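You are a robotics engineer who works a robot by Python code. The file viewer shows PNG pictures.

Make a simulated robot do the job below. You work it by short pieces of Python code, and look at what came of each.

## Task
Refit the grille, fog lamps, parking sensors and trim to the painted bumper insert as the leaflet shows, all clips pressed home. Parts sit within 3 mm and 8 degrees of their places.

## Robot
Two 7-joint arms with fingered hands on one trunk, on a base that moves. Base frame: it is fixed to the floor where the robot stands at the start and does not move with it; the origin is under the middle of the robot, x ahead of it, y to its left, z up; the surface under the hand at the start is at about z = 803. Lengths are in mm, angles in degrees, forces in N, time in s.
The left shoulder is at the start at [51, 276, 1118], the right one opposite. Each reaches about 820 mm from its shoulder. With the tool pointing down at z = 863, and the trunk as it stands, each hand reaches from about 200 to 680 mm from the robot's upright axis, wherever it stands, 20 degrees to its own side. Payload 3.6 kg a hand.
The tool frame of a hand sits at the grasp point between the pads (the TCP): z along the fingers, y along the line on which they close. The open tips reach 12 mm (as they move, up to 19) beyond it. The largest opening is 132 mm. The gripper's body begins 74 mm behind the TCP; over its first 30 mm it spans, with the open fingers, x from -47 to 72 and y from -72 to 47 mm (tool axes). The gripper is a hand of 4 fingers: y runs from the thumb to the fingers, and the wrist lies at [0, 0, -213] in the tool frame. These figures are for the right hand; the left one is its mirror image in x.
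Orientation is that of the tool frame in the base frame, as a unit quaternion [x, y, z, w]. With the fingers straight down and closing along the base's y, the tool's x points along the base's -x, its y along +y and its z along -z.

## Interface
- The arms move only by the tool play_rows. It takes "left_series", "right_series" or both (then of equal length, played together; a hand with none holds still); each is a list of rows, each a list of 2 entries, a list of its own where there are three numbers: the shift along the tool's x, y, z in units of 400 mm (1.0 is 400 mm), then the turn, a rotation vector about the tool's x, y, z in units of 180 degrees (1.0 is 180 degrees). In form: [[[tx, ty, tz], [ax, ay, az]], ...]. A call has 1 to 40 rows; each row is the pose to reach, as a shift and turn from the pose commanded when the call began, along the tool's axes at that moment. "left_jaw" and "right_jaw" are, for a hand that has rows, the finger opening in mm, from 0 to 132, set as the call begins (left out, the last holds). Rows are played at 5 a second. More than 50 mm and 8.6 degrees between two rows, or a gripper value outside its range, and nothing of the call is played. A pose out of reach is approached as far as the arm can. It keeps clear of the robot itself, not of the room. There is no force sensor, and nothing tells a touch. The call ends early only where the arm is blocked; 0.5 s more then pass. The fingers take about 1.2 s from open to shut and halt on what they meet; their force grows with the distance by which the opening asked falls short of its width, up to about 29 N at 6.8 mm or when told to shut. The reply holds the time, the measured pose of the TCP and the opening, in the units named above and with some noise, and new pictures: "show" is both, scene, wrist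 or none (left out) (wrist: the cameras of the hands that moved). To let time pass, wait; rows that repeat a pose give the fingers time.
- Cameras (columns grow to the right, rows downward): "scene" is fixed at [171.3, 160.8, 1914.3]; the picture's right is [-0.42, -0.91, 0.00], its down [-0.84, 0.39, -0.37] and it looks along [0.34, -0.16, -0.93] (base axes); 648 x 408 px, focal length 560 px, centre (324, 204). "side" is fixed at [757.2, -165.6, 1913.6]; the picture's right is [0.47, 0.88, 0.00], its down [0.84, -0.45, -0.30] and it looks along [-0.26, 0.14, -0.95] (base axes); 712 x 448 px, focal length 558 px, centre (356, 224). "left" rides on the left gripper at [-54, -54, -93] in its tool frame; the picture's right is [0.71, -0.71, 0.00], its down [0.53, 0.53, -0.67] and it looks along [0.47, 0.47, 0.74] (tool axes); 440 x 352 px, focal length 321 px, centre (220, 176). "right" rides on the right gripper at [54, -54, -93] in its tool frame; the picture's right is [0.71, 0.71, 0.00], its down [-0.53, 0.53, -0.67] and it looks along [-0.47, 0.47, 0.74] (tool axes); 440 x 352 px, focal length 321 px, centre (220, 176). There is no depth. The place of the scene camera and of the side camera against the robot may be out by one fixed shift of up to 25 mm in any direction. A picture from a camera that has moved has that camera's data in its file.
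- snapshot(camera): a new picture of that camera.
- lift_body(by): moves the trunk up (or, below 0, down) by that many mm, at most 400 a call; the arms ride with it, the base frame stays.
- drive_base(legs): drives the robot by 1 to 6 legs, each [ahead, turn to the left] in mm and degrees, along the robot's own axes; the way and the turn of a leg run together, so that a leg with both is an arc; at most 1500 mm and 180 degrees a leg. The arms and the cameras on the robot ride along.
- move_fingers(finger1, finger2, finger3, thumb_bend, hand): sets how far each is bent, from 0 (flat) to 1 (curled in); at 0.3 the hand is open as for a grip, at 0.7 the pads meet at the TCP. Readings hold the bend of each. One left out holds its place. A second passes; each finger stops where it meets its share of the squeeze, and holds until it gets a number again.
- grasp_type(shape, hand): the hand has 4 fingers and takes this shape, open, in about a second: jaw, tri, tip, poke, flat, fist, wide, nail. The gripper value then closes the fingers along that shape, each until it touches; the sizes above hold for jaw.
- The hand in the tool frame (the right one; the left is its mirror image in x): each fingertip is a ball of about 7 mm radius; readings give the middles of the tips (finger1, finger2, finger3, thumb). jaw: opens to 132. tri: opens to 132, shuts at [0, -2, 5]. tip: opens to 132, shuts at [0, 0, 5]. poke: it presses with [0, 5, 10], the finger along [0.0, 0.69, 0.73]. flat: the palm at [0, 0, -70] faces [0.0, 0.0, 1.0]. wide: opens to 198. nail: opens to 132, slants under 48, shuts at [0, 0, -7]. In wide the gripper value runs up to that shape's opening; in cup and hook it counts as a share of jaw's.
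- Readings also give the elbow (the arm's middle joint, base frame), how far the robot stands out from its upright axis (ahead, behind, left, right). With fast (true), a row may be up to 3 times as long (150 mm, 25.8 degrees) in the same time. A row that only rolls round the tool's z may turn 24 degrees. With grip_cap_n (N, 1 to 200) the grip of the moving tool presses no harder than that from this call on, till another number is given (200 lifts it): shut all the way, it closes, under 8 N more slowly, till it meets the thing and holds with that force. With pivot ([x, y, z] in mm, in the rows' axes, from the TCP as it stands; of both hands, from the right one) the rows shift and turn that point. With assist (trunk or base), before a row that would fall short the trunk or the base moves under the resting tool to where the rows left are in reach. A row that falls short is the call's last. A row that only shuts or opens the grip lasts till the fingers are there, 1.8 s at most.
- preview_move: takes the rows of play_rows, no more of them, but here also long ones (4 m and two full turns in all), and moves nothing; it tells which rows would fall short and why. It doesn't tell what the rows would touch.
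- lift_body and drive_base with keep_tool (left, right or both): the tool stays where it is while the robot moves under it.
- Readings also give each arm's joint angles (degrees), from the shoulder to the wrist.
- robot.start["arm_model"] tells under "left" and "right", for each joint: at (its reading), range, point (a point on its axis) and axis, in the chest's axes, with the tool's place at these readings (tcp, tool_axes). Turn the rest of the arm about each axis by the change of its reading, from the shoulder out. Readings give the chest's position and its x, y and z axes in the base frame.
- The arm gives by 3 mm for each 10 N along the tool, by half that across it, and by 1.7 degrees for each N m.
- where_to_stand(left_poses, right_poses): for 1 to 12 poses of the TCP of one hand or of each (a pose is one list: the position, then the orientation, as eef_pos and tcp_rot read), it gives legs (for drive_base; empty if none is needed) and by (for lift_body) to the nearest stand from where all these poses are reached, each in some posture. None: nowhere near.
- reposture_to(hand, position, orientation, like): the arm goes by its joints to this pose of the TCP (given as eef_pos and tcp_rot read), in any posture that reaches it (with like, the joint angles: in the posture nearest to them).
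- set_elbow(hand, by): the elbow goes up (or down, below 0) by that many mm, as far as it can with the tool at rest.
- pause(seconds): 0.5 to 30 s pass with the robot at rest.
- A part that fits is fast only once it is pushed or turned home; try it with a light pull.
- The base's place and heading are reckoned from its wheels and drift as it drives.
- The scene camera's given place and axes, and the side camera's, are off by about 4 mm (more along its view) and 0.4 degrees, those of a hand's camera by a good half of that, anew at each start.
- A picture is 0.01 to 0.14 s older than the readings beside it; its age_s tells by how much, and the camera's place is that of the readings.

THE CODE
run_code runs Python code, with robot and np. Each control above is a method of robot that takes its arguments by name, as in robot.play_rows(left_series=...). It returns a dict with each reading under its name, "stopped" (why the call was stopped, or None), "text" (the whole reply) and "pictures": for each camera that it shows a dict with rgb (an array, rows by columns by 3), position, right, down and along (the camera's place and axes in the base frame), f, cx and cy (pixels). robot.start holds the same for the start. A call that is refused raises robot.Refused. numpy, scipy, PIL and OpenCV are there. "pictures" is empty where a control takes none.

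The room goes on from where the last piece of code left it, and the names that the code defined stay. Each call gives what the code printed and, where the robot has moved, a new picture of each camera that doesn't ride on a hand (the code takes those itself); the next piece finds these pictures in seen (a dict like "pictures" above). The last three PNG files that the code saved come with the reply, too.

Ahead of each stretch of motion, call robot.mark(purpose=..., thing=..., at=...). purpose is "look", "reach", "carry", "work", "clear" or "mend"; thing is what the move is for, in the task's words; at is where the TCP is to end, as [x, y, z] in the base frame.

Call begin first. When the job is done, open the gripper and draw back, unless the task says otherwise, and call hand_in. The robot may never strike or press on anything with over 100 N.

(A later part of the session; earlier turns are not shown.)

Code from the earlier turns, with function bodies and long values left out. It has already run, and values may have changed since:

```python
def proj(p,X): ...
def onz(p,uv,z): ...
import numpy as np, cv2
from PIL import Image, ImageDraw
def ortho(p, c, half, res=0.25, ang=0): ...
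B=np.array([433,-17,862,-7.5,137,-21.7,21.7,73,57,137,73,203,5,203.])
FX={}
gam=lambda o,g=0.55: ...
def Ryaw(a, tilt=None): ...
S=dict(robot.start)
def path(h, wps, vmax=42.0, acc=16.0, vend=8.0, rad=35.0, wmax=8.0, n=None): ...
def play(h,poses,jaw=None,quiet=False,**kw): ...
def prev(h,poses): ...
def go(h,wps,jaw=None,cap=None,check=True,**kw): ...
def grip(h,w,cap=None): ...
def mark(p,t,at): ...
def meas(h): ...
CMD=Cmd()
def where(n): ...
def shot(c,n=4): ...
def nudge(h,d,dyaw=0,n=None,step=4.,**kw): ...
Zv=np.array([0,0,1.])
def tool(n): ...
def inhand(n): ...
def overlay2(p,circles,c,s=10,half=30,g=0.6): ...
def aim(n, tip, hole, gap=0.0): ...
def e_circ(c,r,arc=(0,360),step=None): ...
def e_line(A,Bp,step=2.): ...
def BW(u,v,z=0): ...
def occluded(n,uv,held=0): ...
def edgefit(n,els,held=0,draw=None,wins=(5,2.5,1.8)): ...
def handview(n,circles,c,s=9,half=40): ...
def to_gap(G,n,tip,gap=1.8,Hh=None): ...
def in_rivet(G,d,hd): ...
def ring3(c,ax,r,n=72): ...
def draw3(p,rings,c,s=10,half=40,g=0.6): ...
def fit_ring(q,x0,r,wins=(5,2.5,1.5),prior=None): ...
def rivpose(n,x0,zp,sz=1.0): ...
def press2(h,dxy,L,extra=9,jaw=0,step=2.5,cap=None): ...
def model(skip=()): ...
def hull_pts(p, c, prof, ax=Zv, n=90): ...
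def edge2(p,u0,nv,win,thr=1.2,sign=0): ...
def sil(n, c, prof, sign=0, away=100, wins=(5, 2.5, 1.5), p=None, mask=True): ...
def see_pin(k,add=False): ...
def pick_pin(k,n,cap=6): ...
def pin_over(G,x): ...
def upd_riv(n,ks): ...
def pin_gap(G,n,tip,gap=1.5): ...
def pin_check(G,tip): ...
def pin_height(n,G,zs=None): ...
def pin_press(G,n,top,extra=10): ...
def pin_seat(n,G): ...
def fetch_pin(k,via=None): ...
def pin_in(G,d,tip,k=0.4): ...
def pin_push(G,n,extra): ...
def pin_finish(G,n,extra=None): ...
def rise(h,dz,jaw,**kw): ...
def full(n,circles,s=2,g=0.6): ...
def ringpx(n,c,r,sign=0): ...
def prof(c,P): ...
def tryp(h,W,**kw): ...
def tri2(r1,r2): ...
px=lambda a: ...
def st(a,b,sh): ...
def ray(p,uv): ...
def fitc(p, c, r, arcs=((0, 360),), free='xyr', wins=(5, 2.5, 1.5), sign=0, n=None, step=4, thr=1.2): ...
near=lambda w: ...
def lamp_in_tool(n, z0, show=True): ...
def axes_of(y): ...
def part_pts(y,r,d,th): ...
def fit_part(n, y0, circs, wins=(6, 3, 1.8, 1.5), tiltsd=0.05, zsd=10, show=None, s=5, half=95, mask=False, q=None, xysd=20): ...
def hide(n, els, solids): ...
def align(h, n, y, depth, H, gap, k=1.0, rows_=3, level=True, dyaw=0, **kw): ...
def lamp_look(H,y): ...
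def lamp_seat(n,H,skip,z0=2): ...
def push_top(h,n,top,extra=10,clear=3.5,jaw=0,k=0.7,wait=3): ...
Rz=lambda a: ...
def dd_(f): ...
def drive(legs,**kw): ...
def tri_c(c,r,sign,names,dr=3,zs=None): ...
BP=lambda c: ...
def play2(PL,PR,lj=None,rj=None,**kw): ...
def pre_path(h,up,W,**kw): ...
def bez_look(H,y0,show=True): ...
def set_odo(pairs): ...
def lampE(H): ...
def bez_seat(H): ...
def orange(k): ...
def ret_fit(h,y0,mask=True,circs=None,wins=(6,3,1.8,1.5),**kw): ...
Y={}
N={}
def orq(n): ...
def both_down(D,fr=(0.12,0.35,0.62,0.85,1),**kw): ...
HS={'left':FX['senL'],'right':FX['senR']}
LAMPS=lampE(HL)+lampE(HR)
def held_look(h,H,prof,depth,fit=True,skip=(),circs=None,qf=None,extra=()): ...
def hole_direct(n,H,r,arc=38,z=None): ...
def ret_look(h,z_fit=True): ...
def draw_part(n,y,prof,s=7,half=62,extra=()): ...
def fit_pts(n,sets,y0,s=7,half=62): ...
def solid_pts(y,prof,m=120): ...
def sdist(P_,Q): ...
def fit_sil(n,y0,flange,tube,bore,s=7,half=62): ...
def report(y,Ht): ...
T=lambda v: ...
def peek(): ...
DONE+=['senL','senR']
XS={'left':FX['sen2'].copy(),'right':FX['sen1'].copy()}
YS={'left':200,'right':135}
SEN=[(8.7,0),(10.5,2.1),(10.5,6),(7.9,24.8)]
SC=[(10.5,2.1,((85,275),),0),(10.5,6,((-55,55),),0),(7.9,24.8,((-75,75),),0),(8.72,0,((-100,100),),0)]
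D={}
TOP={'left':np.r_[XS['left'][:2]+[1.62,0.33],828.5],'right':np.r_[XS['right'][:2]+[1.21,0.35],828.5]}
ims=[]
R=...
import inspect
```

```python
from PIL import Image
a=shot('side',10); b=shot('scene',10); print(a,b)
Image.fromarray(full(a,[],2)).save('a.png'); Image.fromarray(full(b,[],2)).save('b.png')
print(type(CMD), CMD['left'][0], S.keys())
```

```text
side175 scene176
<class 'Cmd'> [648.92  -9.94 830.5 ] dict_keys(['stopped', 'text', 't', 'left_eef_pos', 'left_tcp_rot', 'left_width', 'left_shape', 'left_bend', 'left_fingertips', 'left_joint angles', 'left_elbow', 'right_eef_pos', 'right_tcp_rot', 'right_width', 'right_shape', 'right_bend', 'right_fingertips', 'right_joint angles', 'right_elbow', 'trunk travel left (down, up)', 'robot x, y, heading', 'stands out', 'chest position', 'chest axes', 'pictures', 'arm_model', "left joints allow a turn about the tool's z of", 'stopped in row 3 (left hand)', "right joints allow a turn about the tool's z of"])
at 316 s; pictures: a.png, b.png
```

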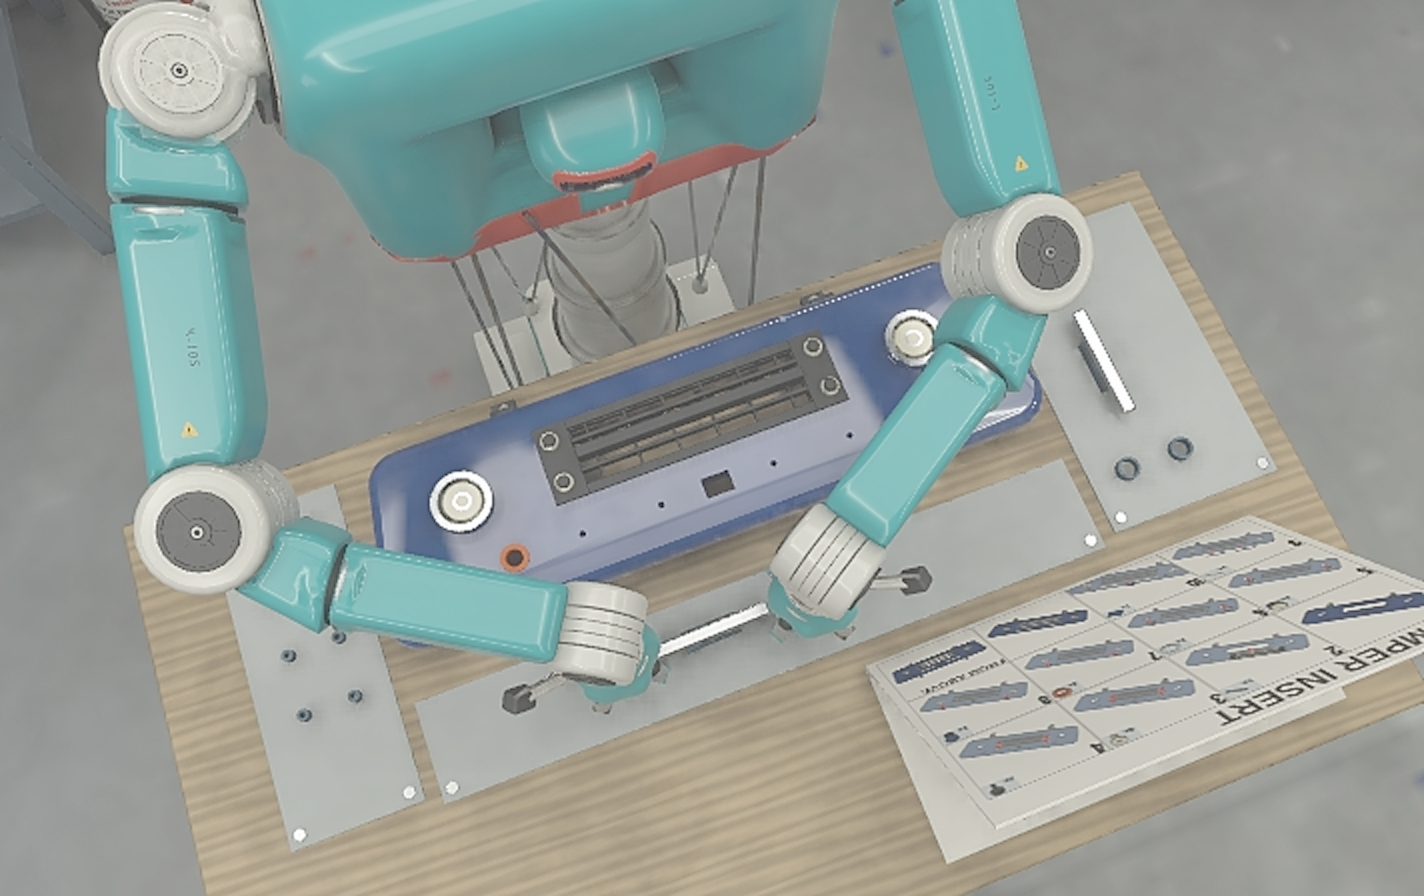

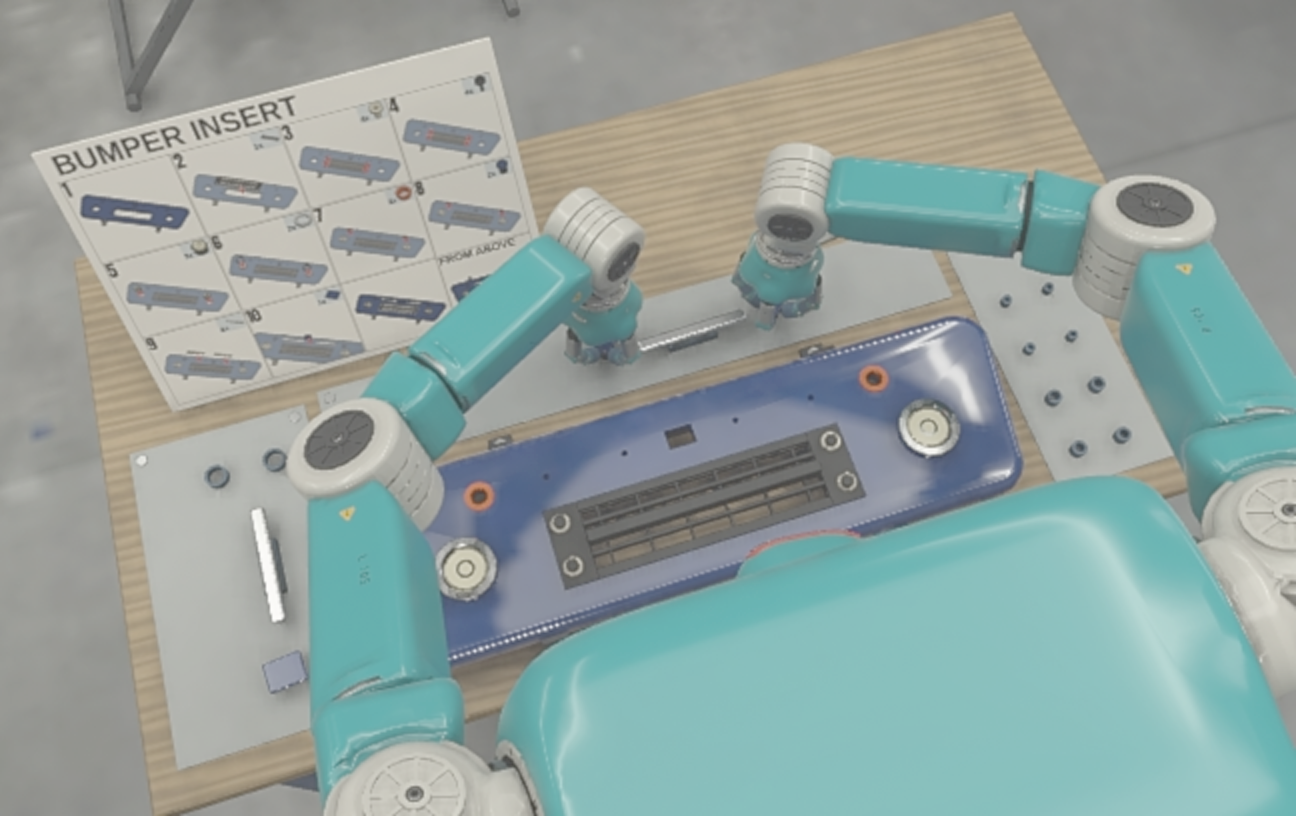

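```python
P={}
for h in('left','right'):
    p0,R0=CMD[h]; b=R0@(Y[h][:3]+[0,0,25.8]); tgt=HS[h]+[0,0,2.5+9]-b
    W=[(np.r_[p0[:2],912.],R0),(np.r_[tgt[:2],912.],R0),(tgt,R0)]
    P[h]=pre_path(h,[5,16],W,rad=35); print(h,tgt,len(P[h])); print(np.array([p for p,_ in P[h]]).round(0))
    print(prev(h,P[h]))
```

```text
Traceback (most recent call last):
  File "code186", line 5, in <module>
    P[h]=pre_path(h,[5,16],W,rad=35); print(h,tgt,len(P[h])); print(np.array([p for p,_ in P[h]]).round(0))
         ~~~~~~~~^^^^^^^^^^^^^^^^^^^
  File "code139", line 15, in pre_path
    try: return pre+path(h,W,**{**dict(rad=40,acc=16,vend=6),**kw})
                    ~~~~^^^^^^^^^^^^^^^^^^^^^^^^^^^^^^^^^^^^^^^^^^^
ValueError: all the input arrays must have same number of dimensions, but the array at index 0 has 1 dimension(s) and the array at index 1 has 2 dimension(s)
at 316 s; pictures: none, as the robot has not moved
```

```python
import dis
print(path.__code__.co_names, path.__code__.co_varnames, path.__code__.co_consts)
for k in ['W','WL','WR']:
    if k in globals(): print(k,globals()[k])
print(CMD['left'])
dis.dis(path)
```

```text
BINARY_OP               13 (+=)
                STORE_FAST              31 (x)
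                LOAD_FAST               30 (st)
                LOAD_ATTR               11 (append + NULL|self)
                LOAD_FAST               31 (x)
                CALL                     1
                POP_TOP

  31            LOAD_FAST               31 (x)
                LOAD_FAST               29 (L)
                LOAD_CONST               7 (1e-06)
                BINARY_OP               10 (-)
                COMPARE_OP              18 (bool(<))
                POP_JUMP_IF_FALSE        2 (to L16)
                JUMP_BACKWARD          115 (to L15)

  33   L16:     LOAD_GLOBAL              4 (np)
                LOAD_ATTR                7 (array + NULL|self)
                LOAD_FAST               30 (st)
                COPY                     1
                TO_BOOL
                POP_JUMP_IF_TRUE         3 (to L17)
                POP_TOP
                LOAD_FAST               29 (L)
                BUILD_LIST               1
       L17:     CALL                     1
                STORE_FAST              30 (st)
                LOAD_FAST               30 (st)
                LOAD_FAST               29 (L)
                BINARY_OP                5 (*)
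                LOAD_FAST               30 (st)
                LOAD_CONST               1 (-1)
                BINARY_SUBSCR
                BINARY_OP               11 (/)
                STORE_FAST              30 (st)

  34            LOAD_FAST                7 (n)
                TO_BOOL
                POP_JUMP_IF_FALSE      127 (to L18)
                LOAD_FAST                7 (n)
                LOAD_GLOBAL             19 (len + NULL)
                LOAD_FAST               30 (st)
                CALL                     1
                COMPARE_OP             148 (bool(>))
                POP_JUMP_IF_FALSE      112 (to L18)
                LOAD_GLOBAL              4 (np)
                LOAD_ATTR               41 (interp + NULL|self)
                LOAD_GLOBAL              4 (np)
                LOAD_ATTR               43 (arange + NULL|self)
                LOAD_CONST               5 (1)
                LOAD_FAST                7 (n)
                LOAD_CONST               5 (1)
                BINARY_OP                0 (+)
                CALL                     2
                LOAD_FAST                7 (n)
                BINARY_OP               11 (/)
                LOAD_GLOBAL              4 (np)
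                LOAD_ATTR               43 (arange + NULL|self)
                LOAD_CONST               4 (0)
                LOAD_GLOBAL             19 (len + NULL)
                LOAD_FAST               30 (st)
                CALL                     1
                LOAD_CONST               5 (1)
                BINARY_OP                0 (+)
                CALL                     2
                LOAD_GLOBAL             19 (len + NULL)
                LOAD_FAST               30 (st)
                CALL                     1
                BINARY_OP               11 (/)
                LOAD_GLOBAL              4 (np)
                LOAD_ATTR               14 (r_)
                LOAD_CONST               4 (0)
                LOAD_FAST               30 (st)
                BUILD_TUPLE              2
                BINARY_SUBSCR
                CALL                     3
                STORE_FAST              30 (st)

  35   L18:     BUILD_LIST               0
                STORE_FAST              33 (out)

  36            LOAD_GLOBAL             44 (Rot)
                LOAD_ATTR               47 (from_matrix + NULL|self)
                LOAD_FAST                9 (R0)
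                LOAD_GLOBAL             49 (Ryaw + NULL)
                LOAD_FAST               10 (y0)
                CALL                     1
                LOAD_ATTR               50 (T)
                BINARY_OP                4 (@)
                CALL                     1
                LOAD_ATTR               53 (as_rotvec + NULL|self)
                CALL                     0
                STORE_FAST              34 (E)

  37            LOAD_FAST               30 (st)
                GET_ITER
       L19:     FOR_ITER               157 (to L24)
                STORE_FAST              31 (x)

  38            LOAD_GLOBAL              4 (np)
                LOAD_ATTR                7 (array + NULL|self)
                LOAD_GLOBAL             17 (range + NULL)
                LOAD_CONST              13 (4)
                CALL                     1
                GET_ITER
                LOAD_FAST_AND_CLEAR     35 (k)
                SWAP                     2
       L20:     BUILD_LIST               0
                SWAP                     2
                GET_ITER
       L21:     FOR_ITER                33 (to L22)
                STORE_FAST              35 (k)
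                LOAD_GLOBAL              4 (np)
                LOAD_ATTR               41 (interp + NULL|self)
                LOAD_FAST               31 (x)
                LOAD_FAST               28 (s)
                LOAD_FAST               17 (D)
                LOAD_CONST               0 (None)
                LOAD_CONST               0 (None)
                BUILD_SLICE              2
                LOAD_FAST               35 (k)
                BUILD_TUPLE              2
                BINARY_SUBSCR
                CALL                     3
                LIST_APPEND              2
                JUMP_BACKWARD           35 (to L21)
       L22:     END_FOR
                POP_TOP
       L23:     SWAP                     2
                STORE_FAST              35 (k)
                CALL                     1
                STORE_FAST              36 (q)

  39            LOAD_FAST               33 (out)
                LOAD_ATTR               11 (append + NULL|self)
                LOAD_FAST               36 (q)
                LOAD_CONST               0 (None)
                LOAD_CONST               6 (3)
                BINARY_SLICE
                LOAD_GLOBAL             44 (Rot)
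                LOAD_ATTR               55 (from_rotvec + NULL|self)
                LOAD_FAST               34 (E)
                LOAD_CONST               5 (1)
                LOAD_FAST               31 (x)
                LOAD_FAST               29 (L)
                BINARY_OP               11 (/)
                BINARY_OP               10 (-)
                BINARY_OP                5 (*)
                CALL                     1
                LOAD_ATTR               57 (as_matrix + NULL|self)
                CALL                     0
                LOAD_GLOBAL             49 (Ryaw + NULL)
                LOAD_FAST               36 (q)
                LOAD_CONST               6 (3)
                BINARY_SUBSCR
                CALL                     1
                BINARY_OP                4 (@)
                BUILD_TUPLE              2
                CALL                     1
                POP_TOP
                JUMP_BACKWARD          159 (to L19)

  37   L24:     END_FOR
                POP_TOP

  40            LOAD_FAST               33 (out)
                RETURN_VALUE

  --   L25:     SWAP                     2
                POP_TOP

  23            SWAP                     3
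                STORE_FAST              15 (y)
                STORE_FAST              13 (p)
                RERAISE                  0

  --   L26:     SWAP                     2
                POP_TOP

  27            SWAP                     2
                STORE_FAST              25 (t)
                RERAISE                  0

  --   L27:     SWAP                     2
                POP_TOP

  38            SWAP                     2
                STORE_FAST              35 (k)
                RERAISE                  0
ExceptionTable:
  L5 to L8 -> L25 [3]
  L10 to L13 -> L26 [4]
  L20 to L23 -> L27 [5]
at 316 s; pictures: none, as the robot has not moved
```

```python
print(Ryaw(200).round(2),Ryaw(135).round(2))
P={}
for h in('left','right'):
    p0,R0=CMD[h]; b=R0@(Y[h][:3]+[0,0,25.8]); tgt=HS[h]+[0,0,2.5+9]-b
    W=[(np.r_[p0[:2],912.],YS[h]),(np.r_[tgt[:2],912.],YS[h]),(tgt,YS[h])]
    P[h]=pre_path(h,[5,16],W,rad=35); print(h,tgt,len(P[h])); print(np.array([p for p,_ in P[h]]).round(0))
    print(prev(h,P[h]))
```

```text
[[ 0.34 -0.94  0.  ]
 [-0.94 -0.34  0.  ]
 [ 0.    0.   -1.  ]] [[-0.71 -0.71  0.  ]
 [-0.71  0.71  0.  ]
 [-0.    0.   -1.  ]]
left [535.14 170.79 899.17] 13
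[[649. -10. 836.]
 [649. -10. 847.]
 [649. -10. 862.]
 [648.  -8. 894.]
 [630.  21. 912.]
 [608.  56. 912.]
 [586.  91. 912.]
 [564. 125. 912.]
 [549. 148. 912.]
 [541. 162. 911.]
 [537. 168. 909.]
 [535. 171. 905.]
 [535. 171. 899.]]
every row is in reach
left fingertips at the last pose, as now bent (base frame): [[530.0, 183.0, 893.0], [519.0, 164.0, 894.0], [539.0, 155.0, 893.0], [547.0, 174.0, 894.0]]
right [ 481.89 -237.32  898.82] 11
[[ 615. -193.  836.]
 [ 615. -193.  847.]
 [ 615. -193.  863.]
 [ 613. -194.  894.]
 [ 580. -205.  912.]
 [ 541. -218.  912.]
 [ 511. -228.  912.]
 [ 493. -233.  911.]
 [ 485. -236.  909.]
 [ 482. -237.  905.]
 [ 482. -237.  899.]]
every row is in reach
right fingertips at the last pose, as now bent (base frame): [[469.0, -250.0, 892.0], [469.0, -228.0, 891.0], [490.0, -230.0, 892.0], [490.0, -250.0, 891.0]]
at 316 s; pictures: scene, side
```

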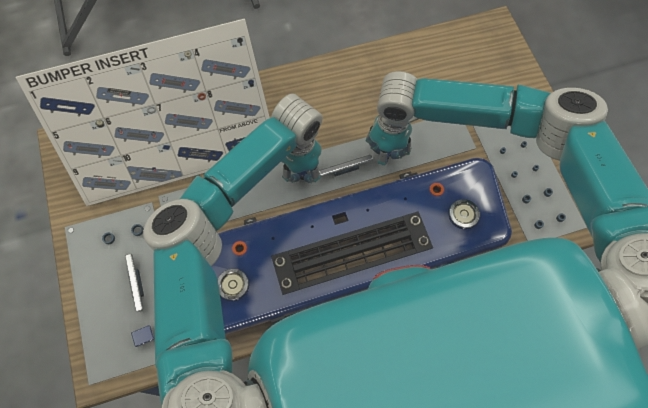

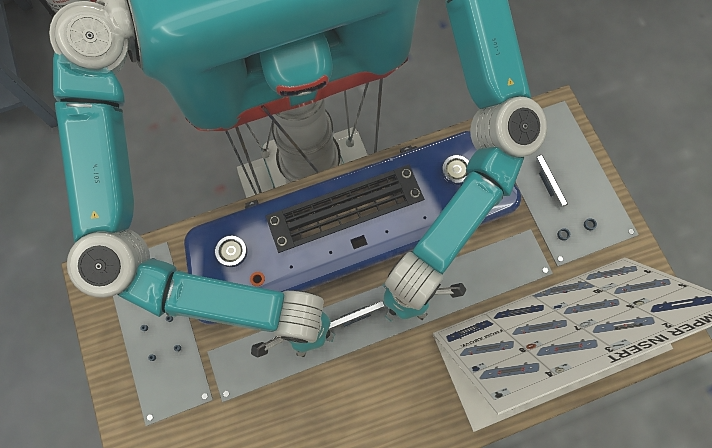

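```python
mark('carry','parking sensors',P['left'][-1][0])
play2(P['left'],P['right'])
ims=[]
for h in('left','right'):
    n=shot(h,10); N[h]=n; print(h,n,S[h+'_fingertips'])
    t,R=where(n); Ht=R.T@(HS[h]+[0,0,2.5]-t)
    ims.append(draw_part(n,Y[h],SEN,s=6,half=75,extra=[(Ht,14),(Ht,8.6)]))
Image.fromarray(np.hstack(ims)).save('a.png')
Image.fromarray(np.hstack([full(N['left'],[],2),full(N['right'],[],2)])).save('b.png')
```

```text
left 319.3 [533.3 171.1 898.7] err [-1.9  0.3 -0.5] 15.5 None
right 319.3 [ 481.7 -239.4  897.4] err [-0.2 -2.1 -1.4] 14.7 None
left left177 [[-13.9, 0.0, 5.9], [0.0, 15.3, 4.9], [14.6, 0.1, 6.3], [-0.1, -13.8, 4.7]]
left177 tool [533.68 170.35 899.42] d [-1.46 -0.44  0.25] drot [-0.01  0.06 -0.09]
right right178 [[15.2, 0.3, 4.5], [-0.2, 14.1, 5.6], [-14.3, 0.4, 5.7], [-0.1, -14.4, 6.1]]
right178 tool [ 481.55 -238.97  897.26] d [-0.34 -1.65 -1.57] drot [-0.21 -0.04 -0.09]
at 319 s; pictures: scene, side, a.png, b.png
```

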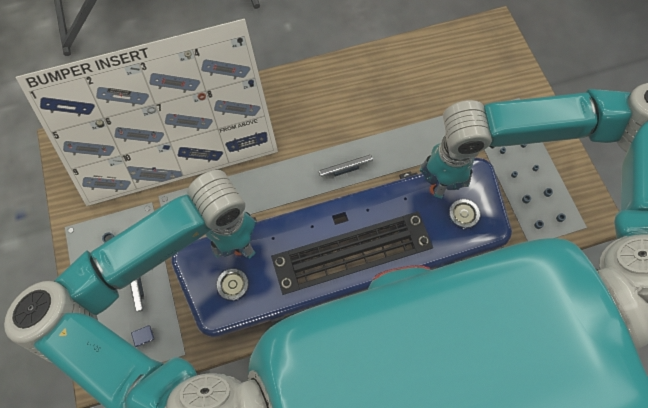

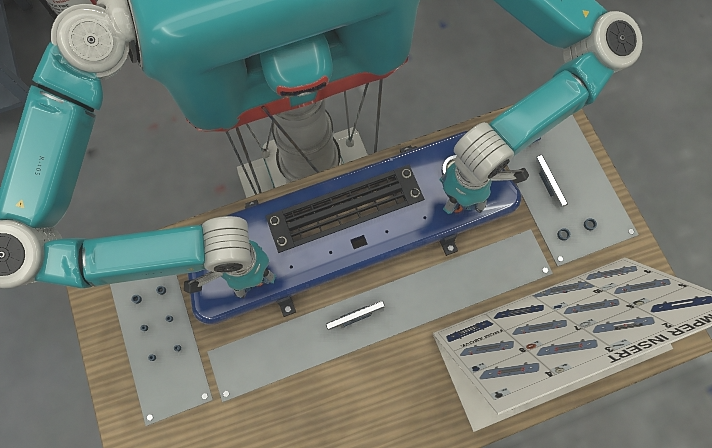

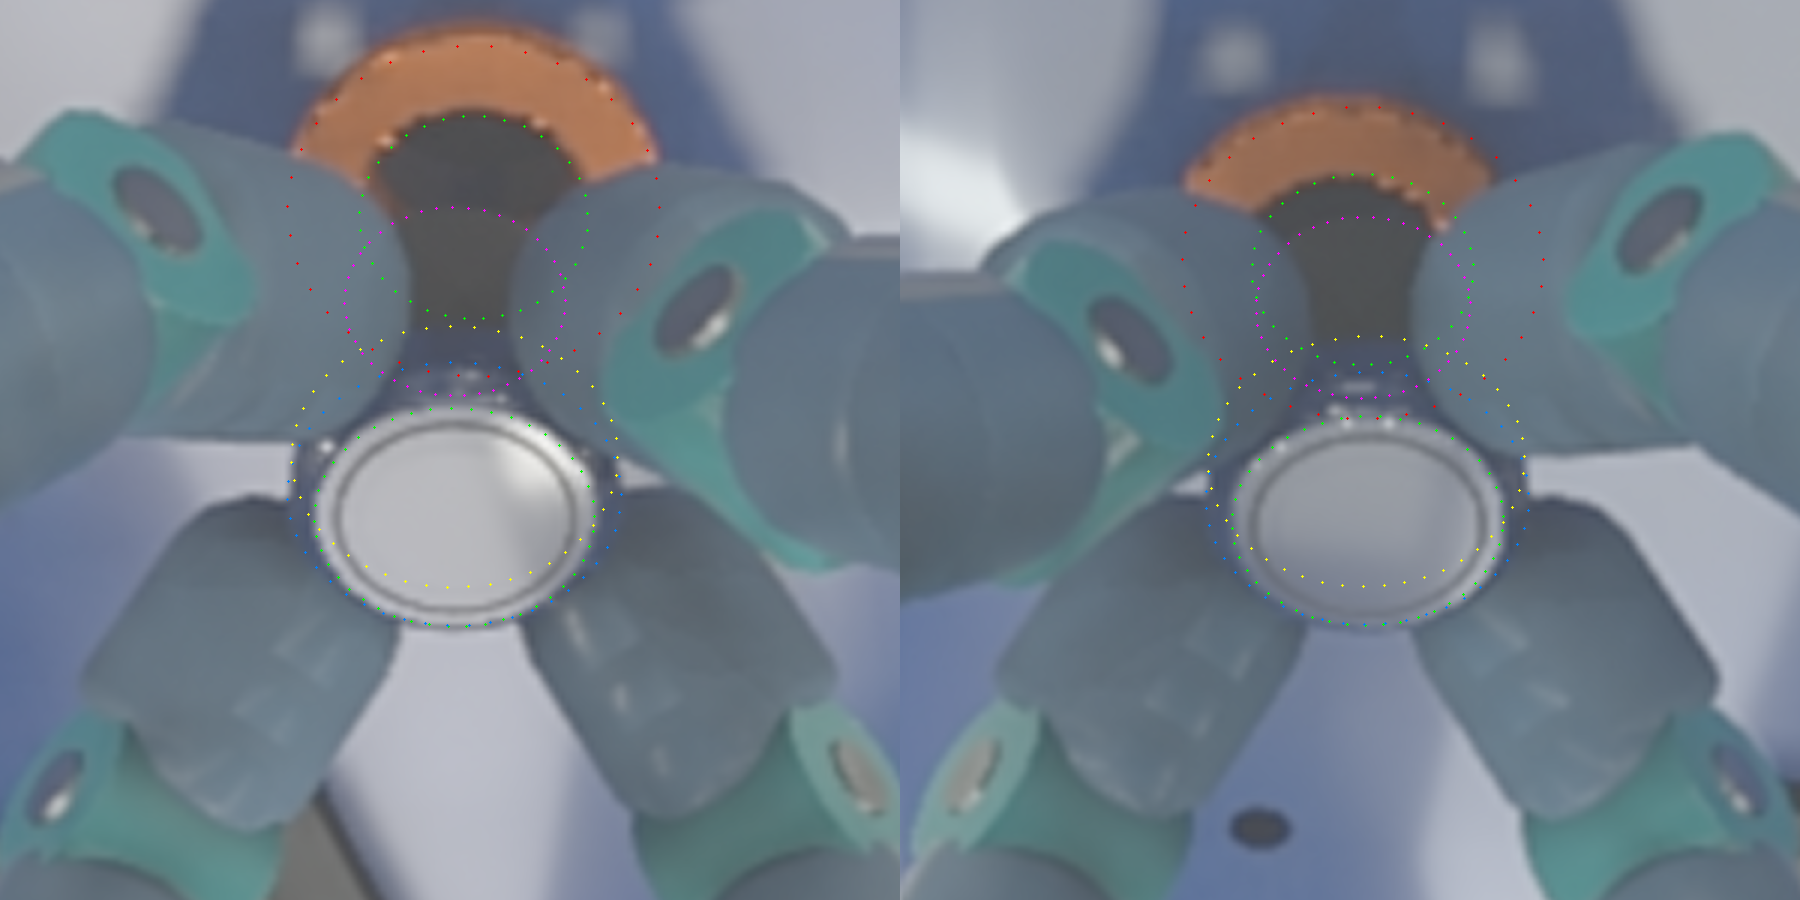

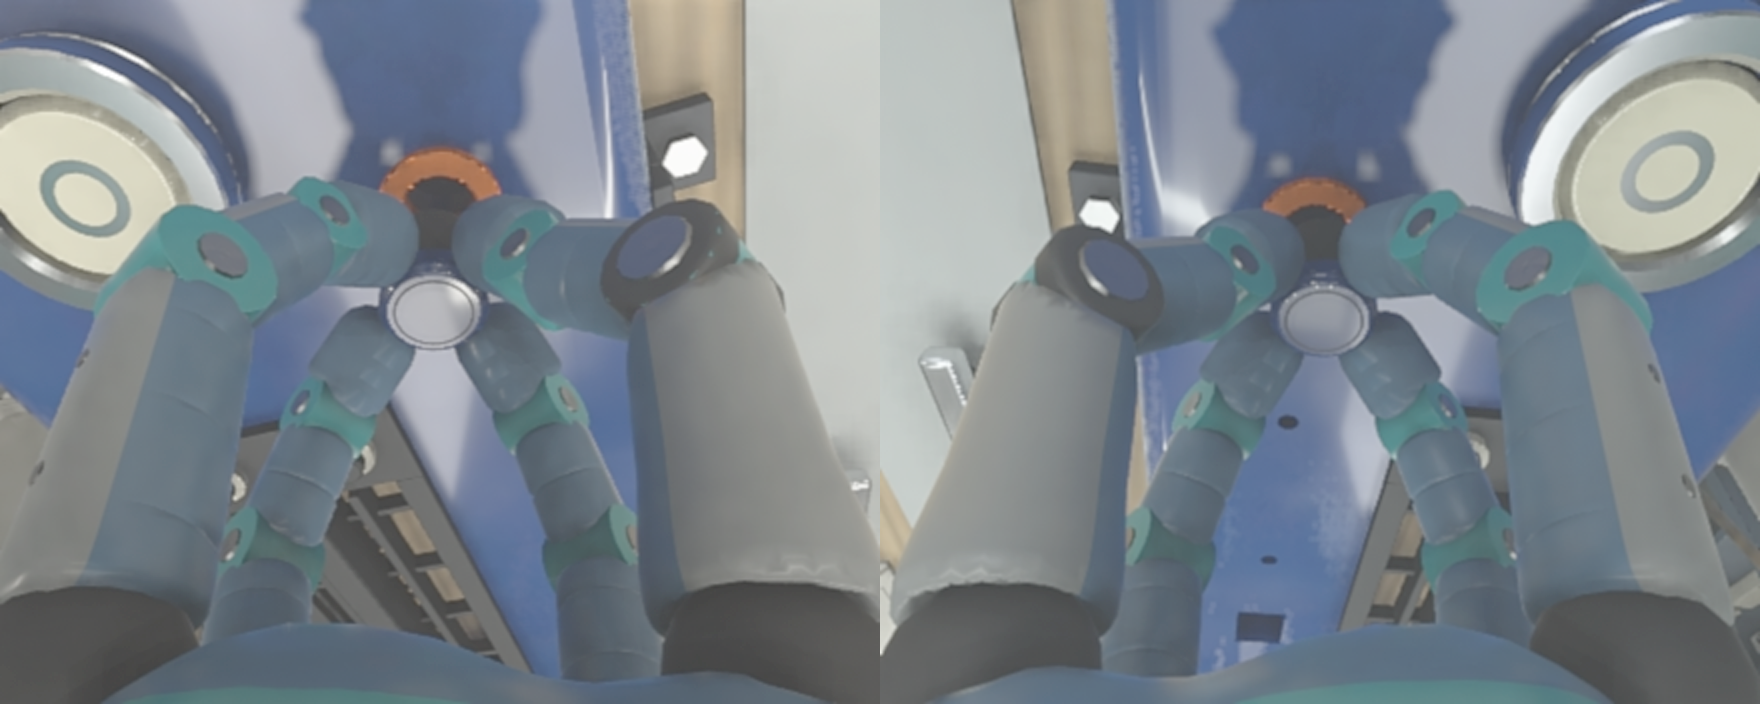

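```python
HM={}
for h in('left','right'):
    n=N[h]; p=orange(n); H=HS[h]; v=p['position']-H; a0=np.degrees(np.arctan2(v[1],v[0]))
    print(h)
    v1=fitc(p,H+[0,0,0.3],14,((a0-55,a0+55),),'xy',(5,2.5,1.5),step=3); print('outer bottom',v1)
    v2=fitc(p,H+[0,0,2.5],8.6,((a0-50,a0+50),),'xy',(4,2.5,1.5),step=3); print('bore',v2)
    v3=fitc(p,H+[0,0,2.5],8.6,((a0-50,a0+50),),'xyr',(4,2.5,1.5),step=3); print('bore r',v3)
    HM[h]=np.r_[(v1[0][:2]+v2[0][:2])/2,H[2]]
    y1,_=fit_part(n,Y[h],[SC[0],SC[1],SC[3]],wins=(2.5,1.8,1.5),s=1,half=10,tiltsd=0.02,zsd=0.7,mask=True)
    im=edgefit(n,hide(n,model(DONE)+LAMPS,[(Y[h][:3]+d_*Zv,r_) for r_,d_ in SEN]),0)
    aim(n,Y[h][:3]+[0,0,25.8],HM[h],2.5)
```

```text
left
outer bottom (array([535.05, 170.24, 860.38,  14.  ]), 37, 0.18)
bore (array([534.93, 170.43, 862.58,   8.6 ]), 34, 0.15)
bore r (array([534.9 , 170.39, 862.58,   8.65]), 34, 0.12)
part [0.81 0.57 1.8 ] tilt [-0.3  0.2] sd [0.33 0.39 0.69] [1.1 1.1] res [(5, -1.14), (3, 0.02), (9, 0.01)]
edgefit left177 pn [ 0.25  0.37 -0.07 -0.05 -0.   -0.11] sd [0.3  0.2  0.34] n 149 good 119 rms 0.25
aim [ 1.6   0.58 -9.23]
right
outer bottom (array([ 482.6 , -236.13,  860.38,   14.  ]), 37, 0.1)
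bore (array([ 482.73, -236.25,  862.58,    8.6 ]), 34, 0.2)
bore r (array([ 482.68, -236.8 ,  862.58,    8.12]), 34, 0.1)
part [-0.36  1.05  1.46] tilt [-0.3 -0.6] sd [0.4  0.36 0.69] [1.1 1.1] res [(3, -0.93), (5, 0.17), (14, -0.04)]
edgefit right178 pn [-1.08 -1.17  0.32  0.    0.02  0.1 ] sd [0.23 0.13 0.22] n 172 good 138 rms 0.25
aim [ 3.23  3.32 -7.75]
at 319 s; pictures: none, as the robot has not moved
```

```python
def ret_meas(h,n):
    p=orange(n); H=HS[h]; v=p['position']-H; a0=np.degrees(np.arctan2(v[1],v[0]))
    v1=fitc(p,H+[0,0,0.3],14,((a0-55,a0+55),),'xy',(5,2.5,1.5),step=3)
    v2=fitc(p,H+[0,0,2.5],8.6,((a0-50,a0+50),),'xy',(4,2.5,1.5),step=3); print(h,v1,v2)
    return np.r_[(v1[0][:2]+v2[0][:2])/2,H[2]]
D={}
for h in('left','right'):
    HM[h]=ret_meas(h,N[h]); D[h]=aim(N[h],Y[h][:3]+[0,0,25.8],HM[h],2.5)
    print(tool(N[h])[1].round(3))
```

```text
left (array([535.22, 170.57, 860.38,  14.  ]), 37, 0.19) (array([535.08, 170.76, 862.58,   8.6 ]), 34, 0.15)
aim [ 1.75  0.91 -9.23]
[[ 0.34 -0.94 -0.  ]
 [-0.94 -0.34 -0.  ]
 [ 0.    0.   -1.  ]]
right (array([ 481.33, -237.13,  860.38,   14.  ]), 37, 0.18) (array([ 481.44, -237.24,  862.58,    8.6 ]), 34, 0.19)
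aim [ 1.95  2.33 -7.75]
[[-0.71 -0.71  0.  ]
 [-0.71  0.71 -0.  ]
 [ 0.   -0.   -1.  ]]
at 319 s; pictures: none, as the robot has not moved
```

```python
both_down({'left':[D['left'][0]*0.85,D['left'][1]*0.85,-6.7],'right':[D['right'][0]*0.85,D['right'][1]*0.85,-5.2]},fr=(0.3,0.7,1))
ims=[]
for h in('left','right'):
    n=shot(h,10); N[h]=n; t,R=where(n)
    HM[h]=ret_meas(h,n); D[h]=aim(n,Y[h][:3]+[0,0,25.8],HM[h],2.5); Ht=R.T@(HM[h]+[0,0,2.5]-t)
    ims.append(draw_part(n,Y[h],SEN,s=6,half=75,extra=[(Ht,14),(Ht,8.6)]))
Image.fromarray(np.hstack(ims)).save('a.png')
```

```text
left 320.4 [535.8 170.3 892. ] err [-0.9 -1.2 -0.5] 16.4 None
right 320.4 [ 482.5 -238.   891.5] err [-1.1 -2.7 -2.1] 14.7 None
left179 tool [535.57 170.14 893.11] d [-1.07 -1.43  0.64] drot [ 0.02  0.07 -0.11]
left (array([535.89, 169.47, 860.38,  14.  ]), 37, 0.21) (array([535.81, 169.77, 862.58,   8.6 ]), 34, 0.23)
aim [ 0.71  0.4  -2.94]
right180 tool [ 483.05 -236.99  891.18] d [-0.5  -1.64 -2.44] drot [-0.18 -0.1  -0.18]
right (array([ 482.17, -236.64,  860.38,   14.  ]), 36, 0.17) (array([ 482.28, -236.94,  862.58,    8.6 ]), 33, 0.1)
aim [-0.   -0.45 -1.35]
at 320 s; pictures: scene, side, a.png
```

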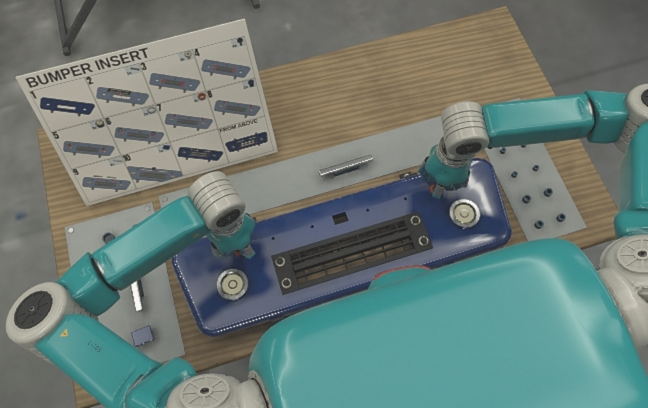

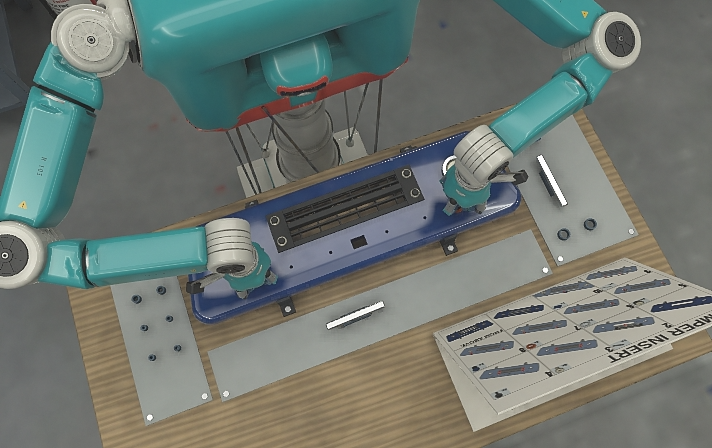

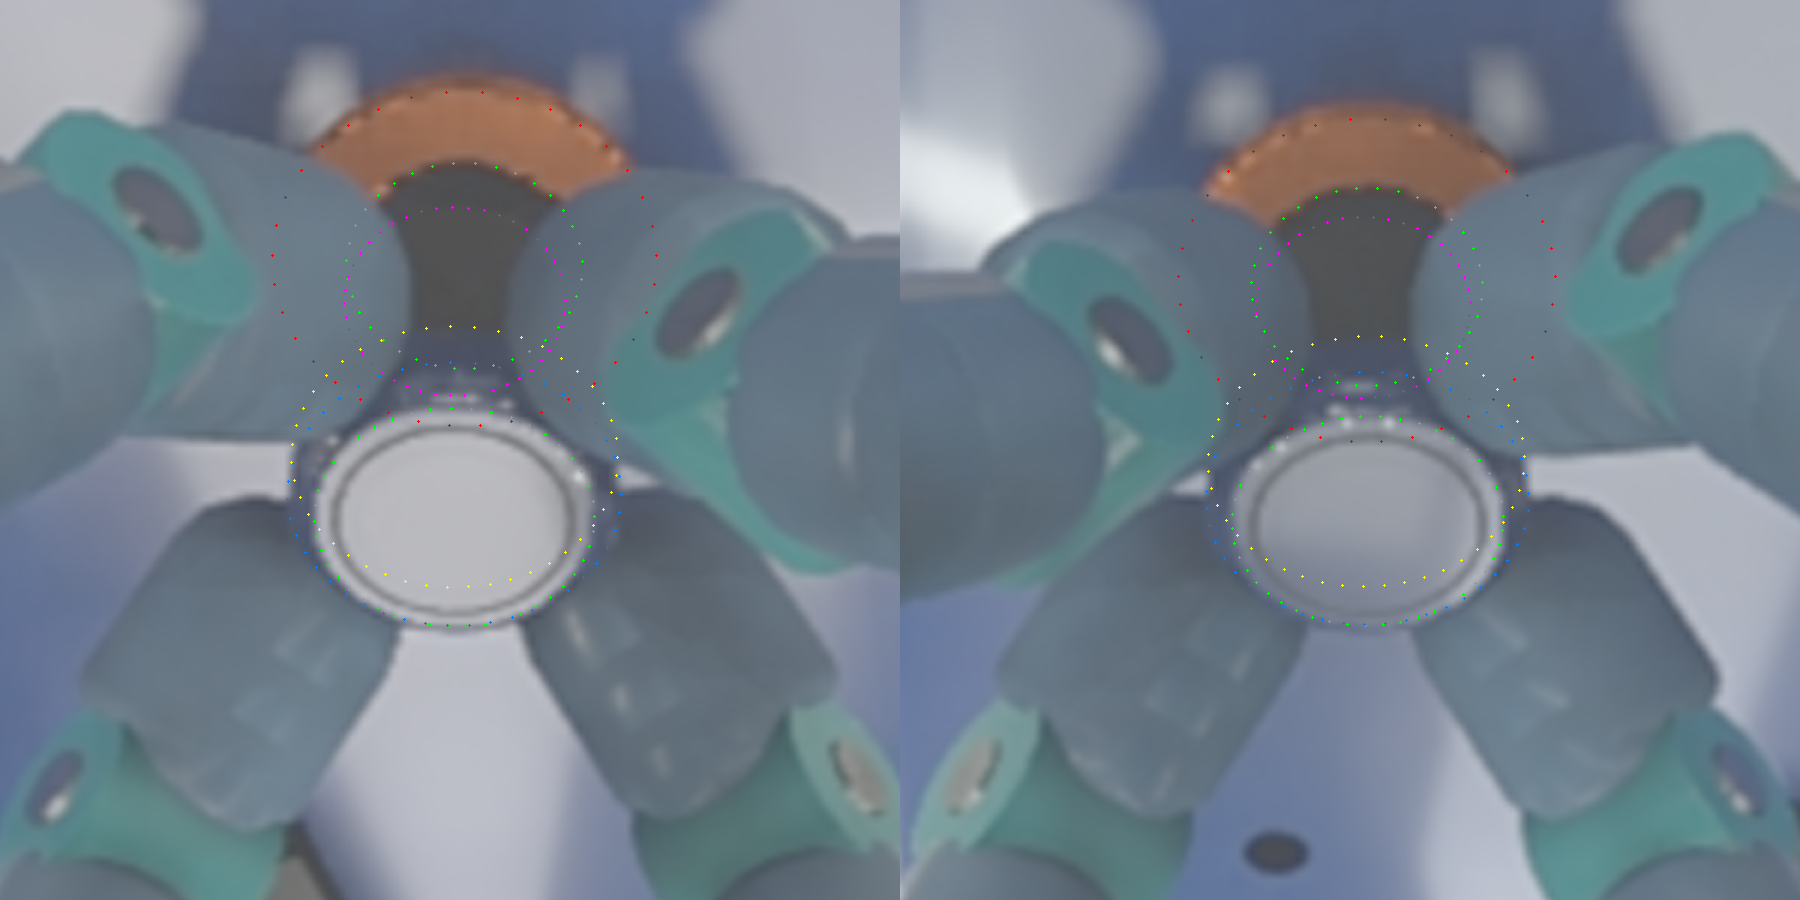

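```python
both_down({'left':[0.5,0.3,-14.5],'right':[0.0,-0.2,-13.0]},fr=(0.1,0.25,0.45,0.7,0.9,1))
ims=[]
for h in('left','right'):
    n=shot(h,10); N[h]=n; t,R=where(n); print(S[h+'_fingertips'])
    Ht=R.T@(HM[h]+[0,0,2.5]-t)
    ims.append(draw_part(n,Y[h],SEN,s=6,half=75,extra=[(Ht,14),(Ht,8.6)]))
Image.fromarray(np.hstack(ims)).save('a.png')
```

```text
left 322.1 [536.9 170.7 877.7] err [-0.3 -1.1 -0.3] 16.4 None
right 322.1 [ 481.8 -237.6  878.1] err [-1.8 -2.1 -2.5] 14.7 None
left181 tool [536.65 170.58 878.14] d [-0.48 -1.29  0.17] drot [ 0.06  0.09 -0.1 ]
[[-13.9, 0.0, 5.9], [0.0, 15.3, 4.9], [14.6, 0.1, 6.3], [-0.1, -13.8, 4.7]]
right182 tool [ 482.14 -236.96  878.73] d [-1.41 -1.42 -1.9 ] drot [-0.26 -0.07 -0.05]
[[15.2, 0.3, 4.5], [-0.2, 14.1, 5.6], [-14.3, 0.4, 5.7], [-0.1, -14.4, 6.1]]
at 322 s; pictures: scene, side, a.png
```

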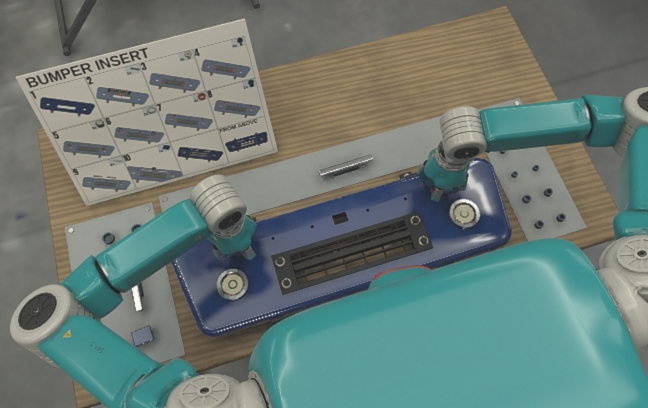

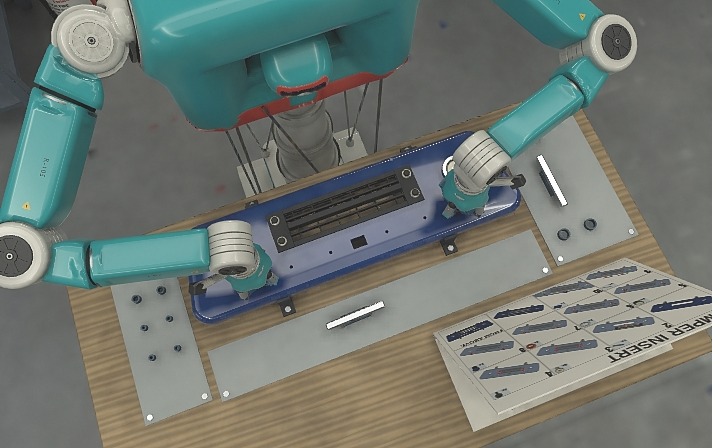

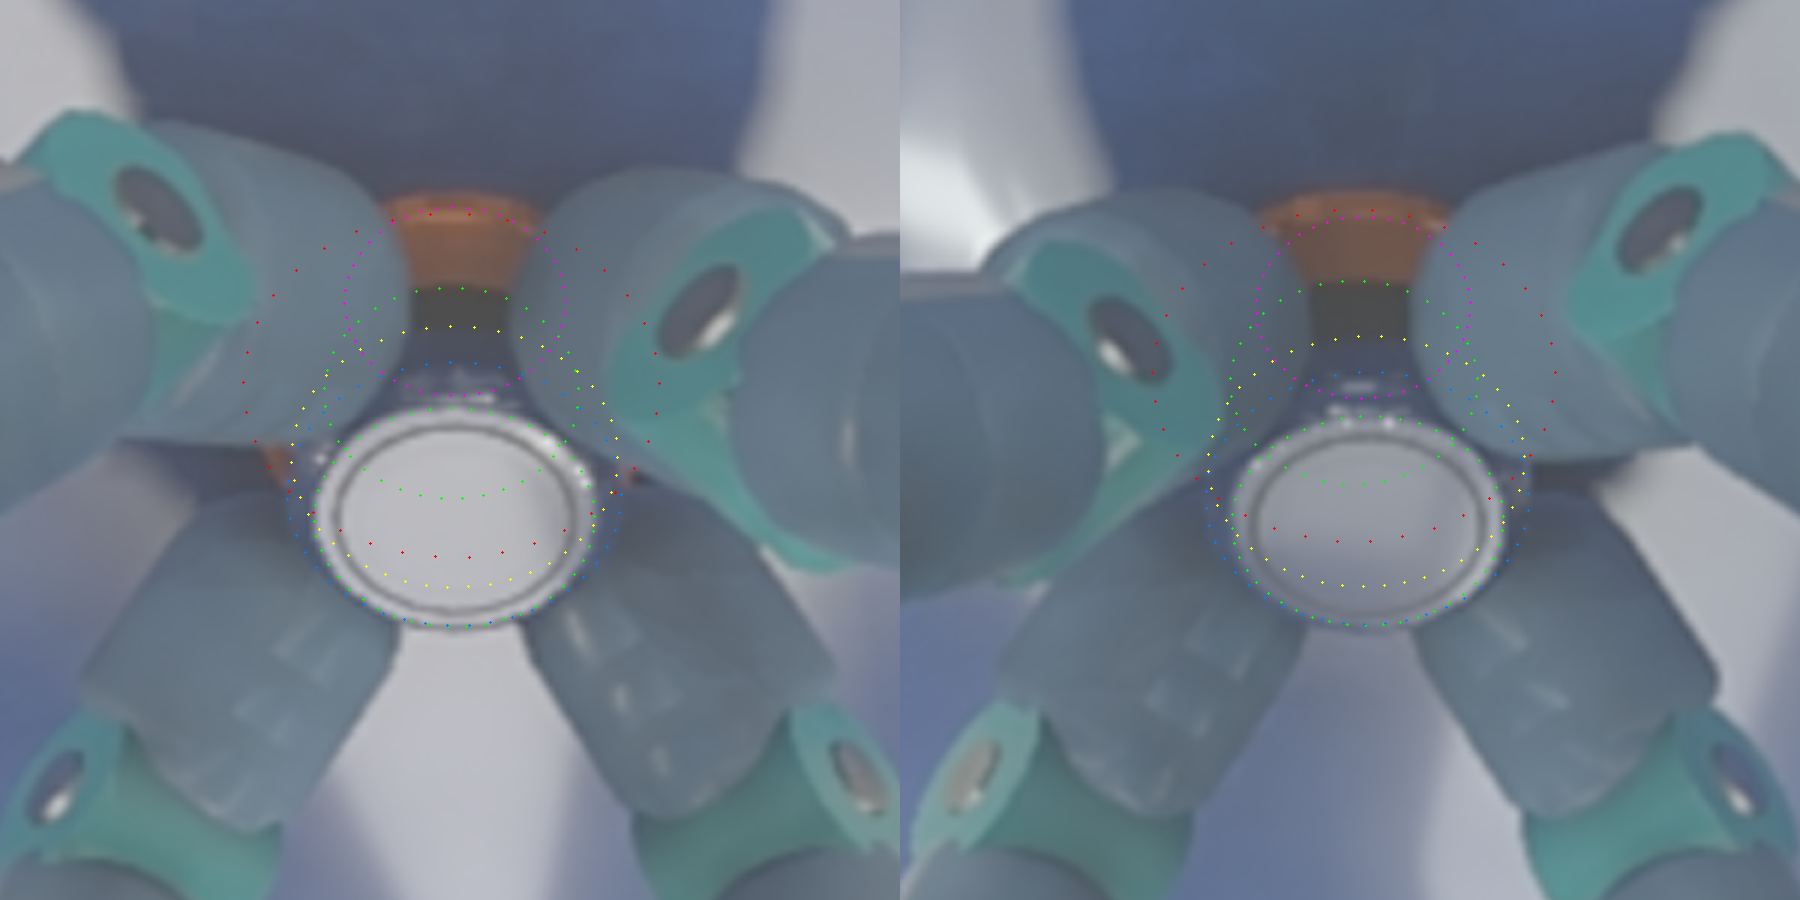

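```python
mark('work','parking sensors',HS['left']+[0,0,21])
PP={}
for h in('left','right'):
    p0,R0=CMD[h]; PP[h]=[(p0+[0,0,z],R0) for z in(0,0.5,5,11,14.5)]
play2(PP['left'],PP['right'],28,28)
ims=[]; TOP={}
for h in('left','right'):
    n=shot(h,10); N[h]=n; t,R=where(n); print(S[h+'_fingertips'])
    HM[h]=ret_meas(h,n); Ht=R.T@(HM[h]+[0,0,2.5]-t)
    y0=np.r_[R.T@(HM[h]+[0,0,12]-t),0,0]
    ims.append(draw_part(n,y0,SEN,s=6,half=75,extra=[(Ht,14),(Ht,8.6)]))
Image.fromarray(np.hstack(ims)).save('a.png')
```

```text
left 324.3 [535.9 171.7 891.3] err [-1.3 -0.1 -1.2] 27.7 None
right 324.3 [ 482.7 -237.5  893.9] err [-0.9 -2.  -1.2] 27.1 None
left183 tool [536.03 171.07 891.54] d [-1.1  -0.79 -0.92] drot [ 0.07  0.12 -0.09]
[[-21.1, -0.3, 6.7], [0.2, 20.1, 5.0], [20.8, 0.1, 5.0], [-0.8, -20.2, 5.2]]
left (array([536.27, 170.02, 860.38,  14.  ]), 33, 0.27) (array([536.39, 171.98, 862.58,   8.6 ]), 27, 0.15)
right184 tool [ 482.73 -237.25  893.62] d [-0.82 -1.71 -1.51] drot [-0.2  -0.16 -0.08]
[[21.5, 0.9, 4.8], [0.1, 21.5, 4.7], [-20.6, -0.5, 4.5], [-0.1, -21.5, 6.5]]
right (array([ 482.76, -236.27,  860.38,   14.  ]), 37, 0.1) (array([ 482.44, -238.23,  862.58,    8.6 ]), 34, 0.23)
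at 324 s; pictures: scene, side, a.png
```

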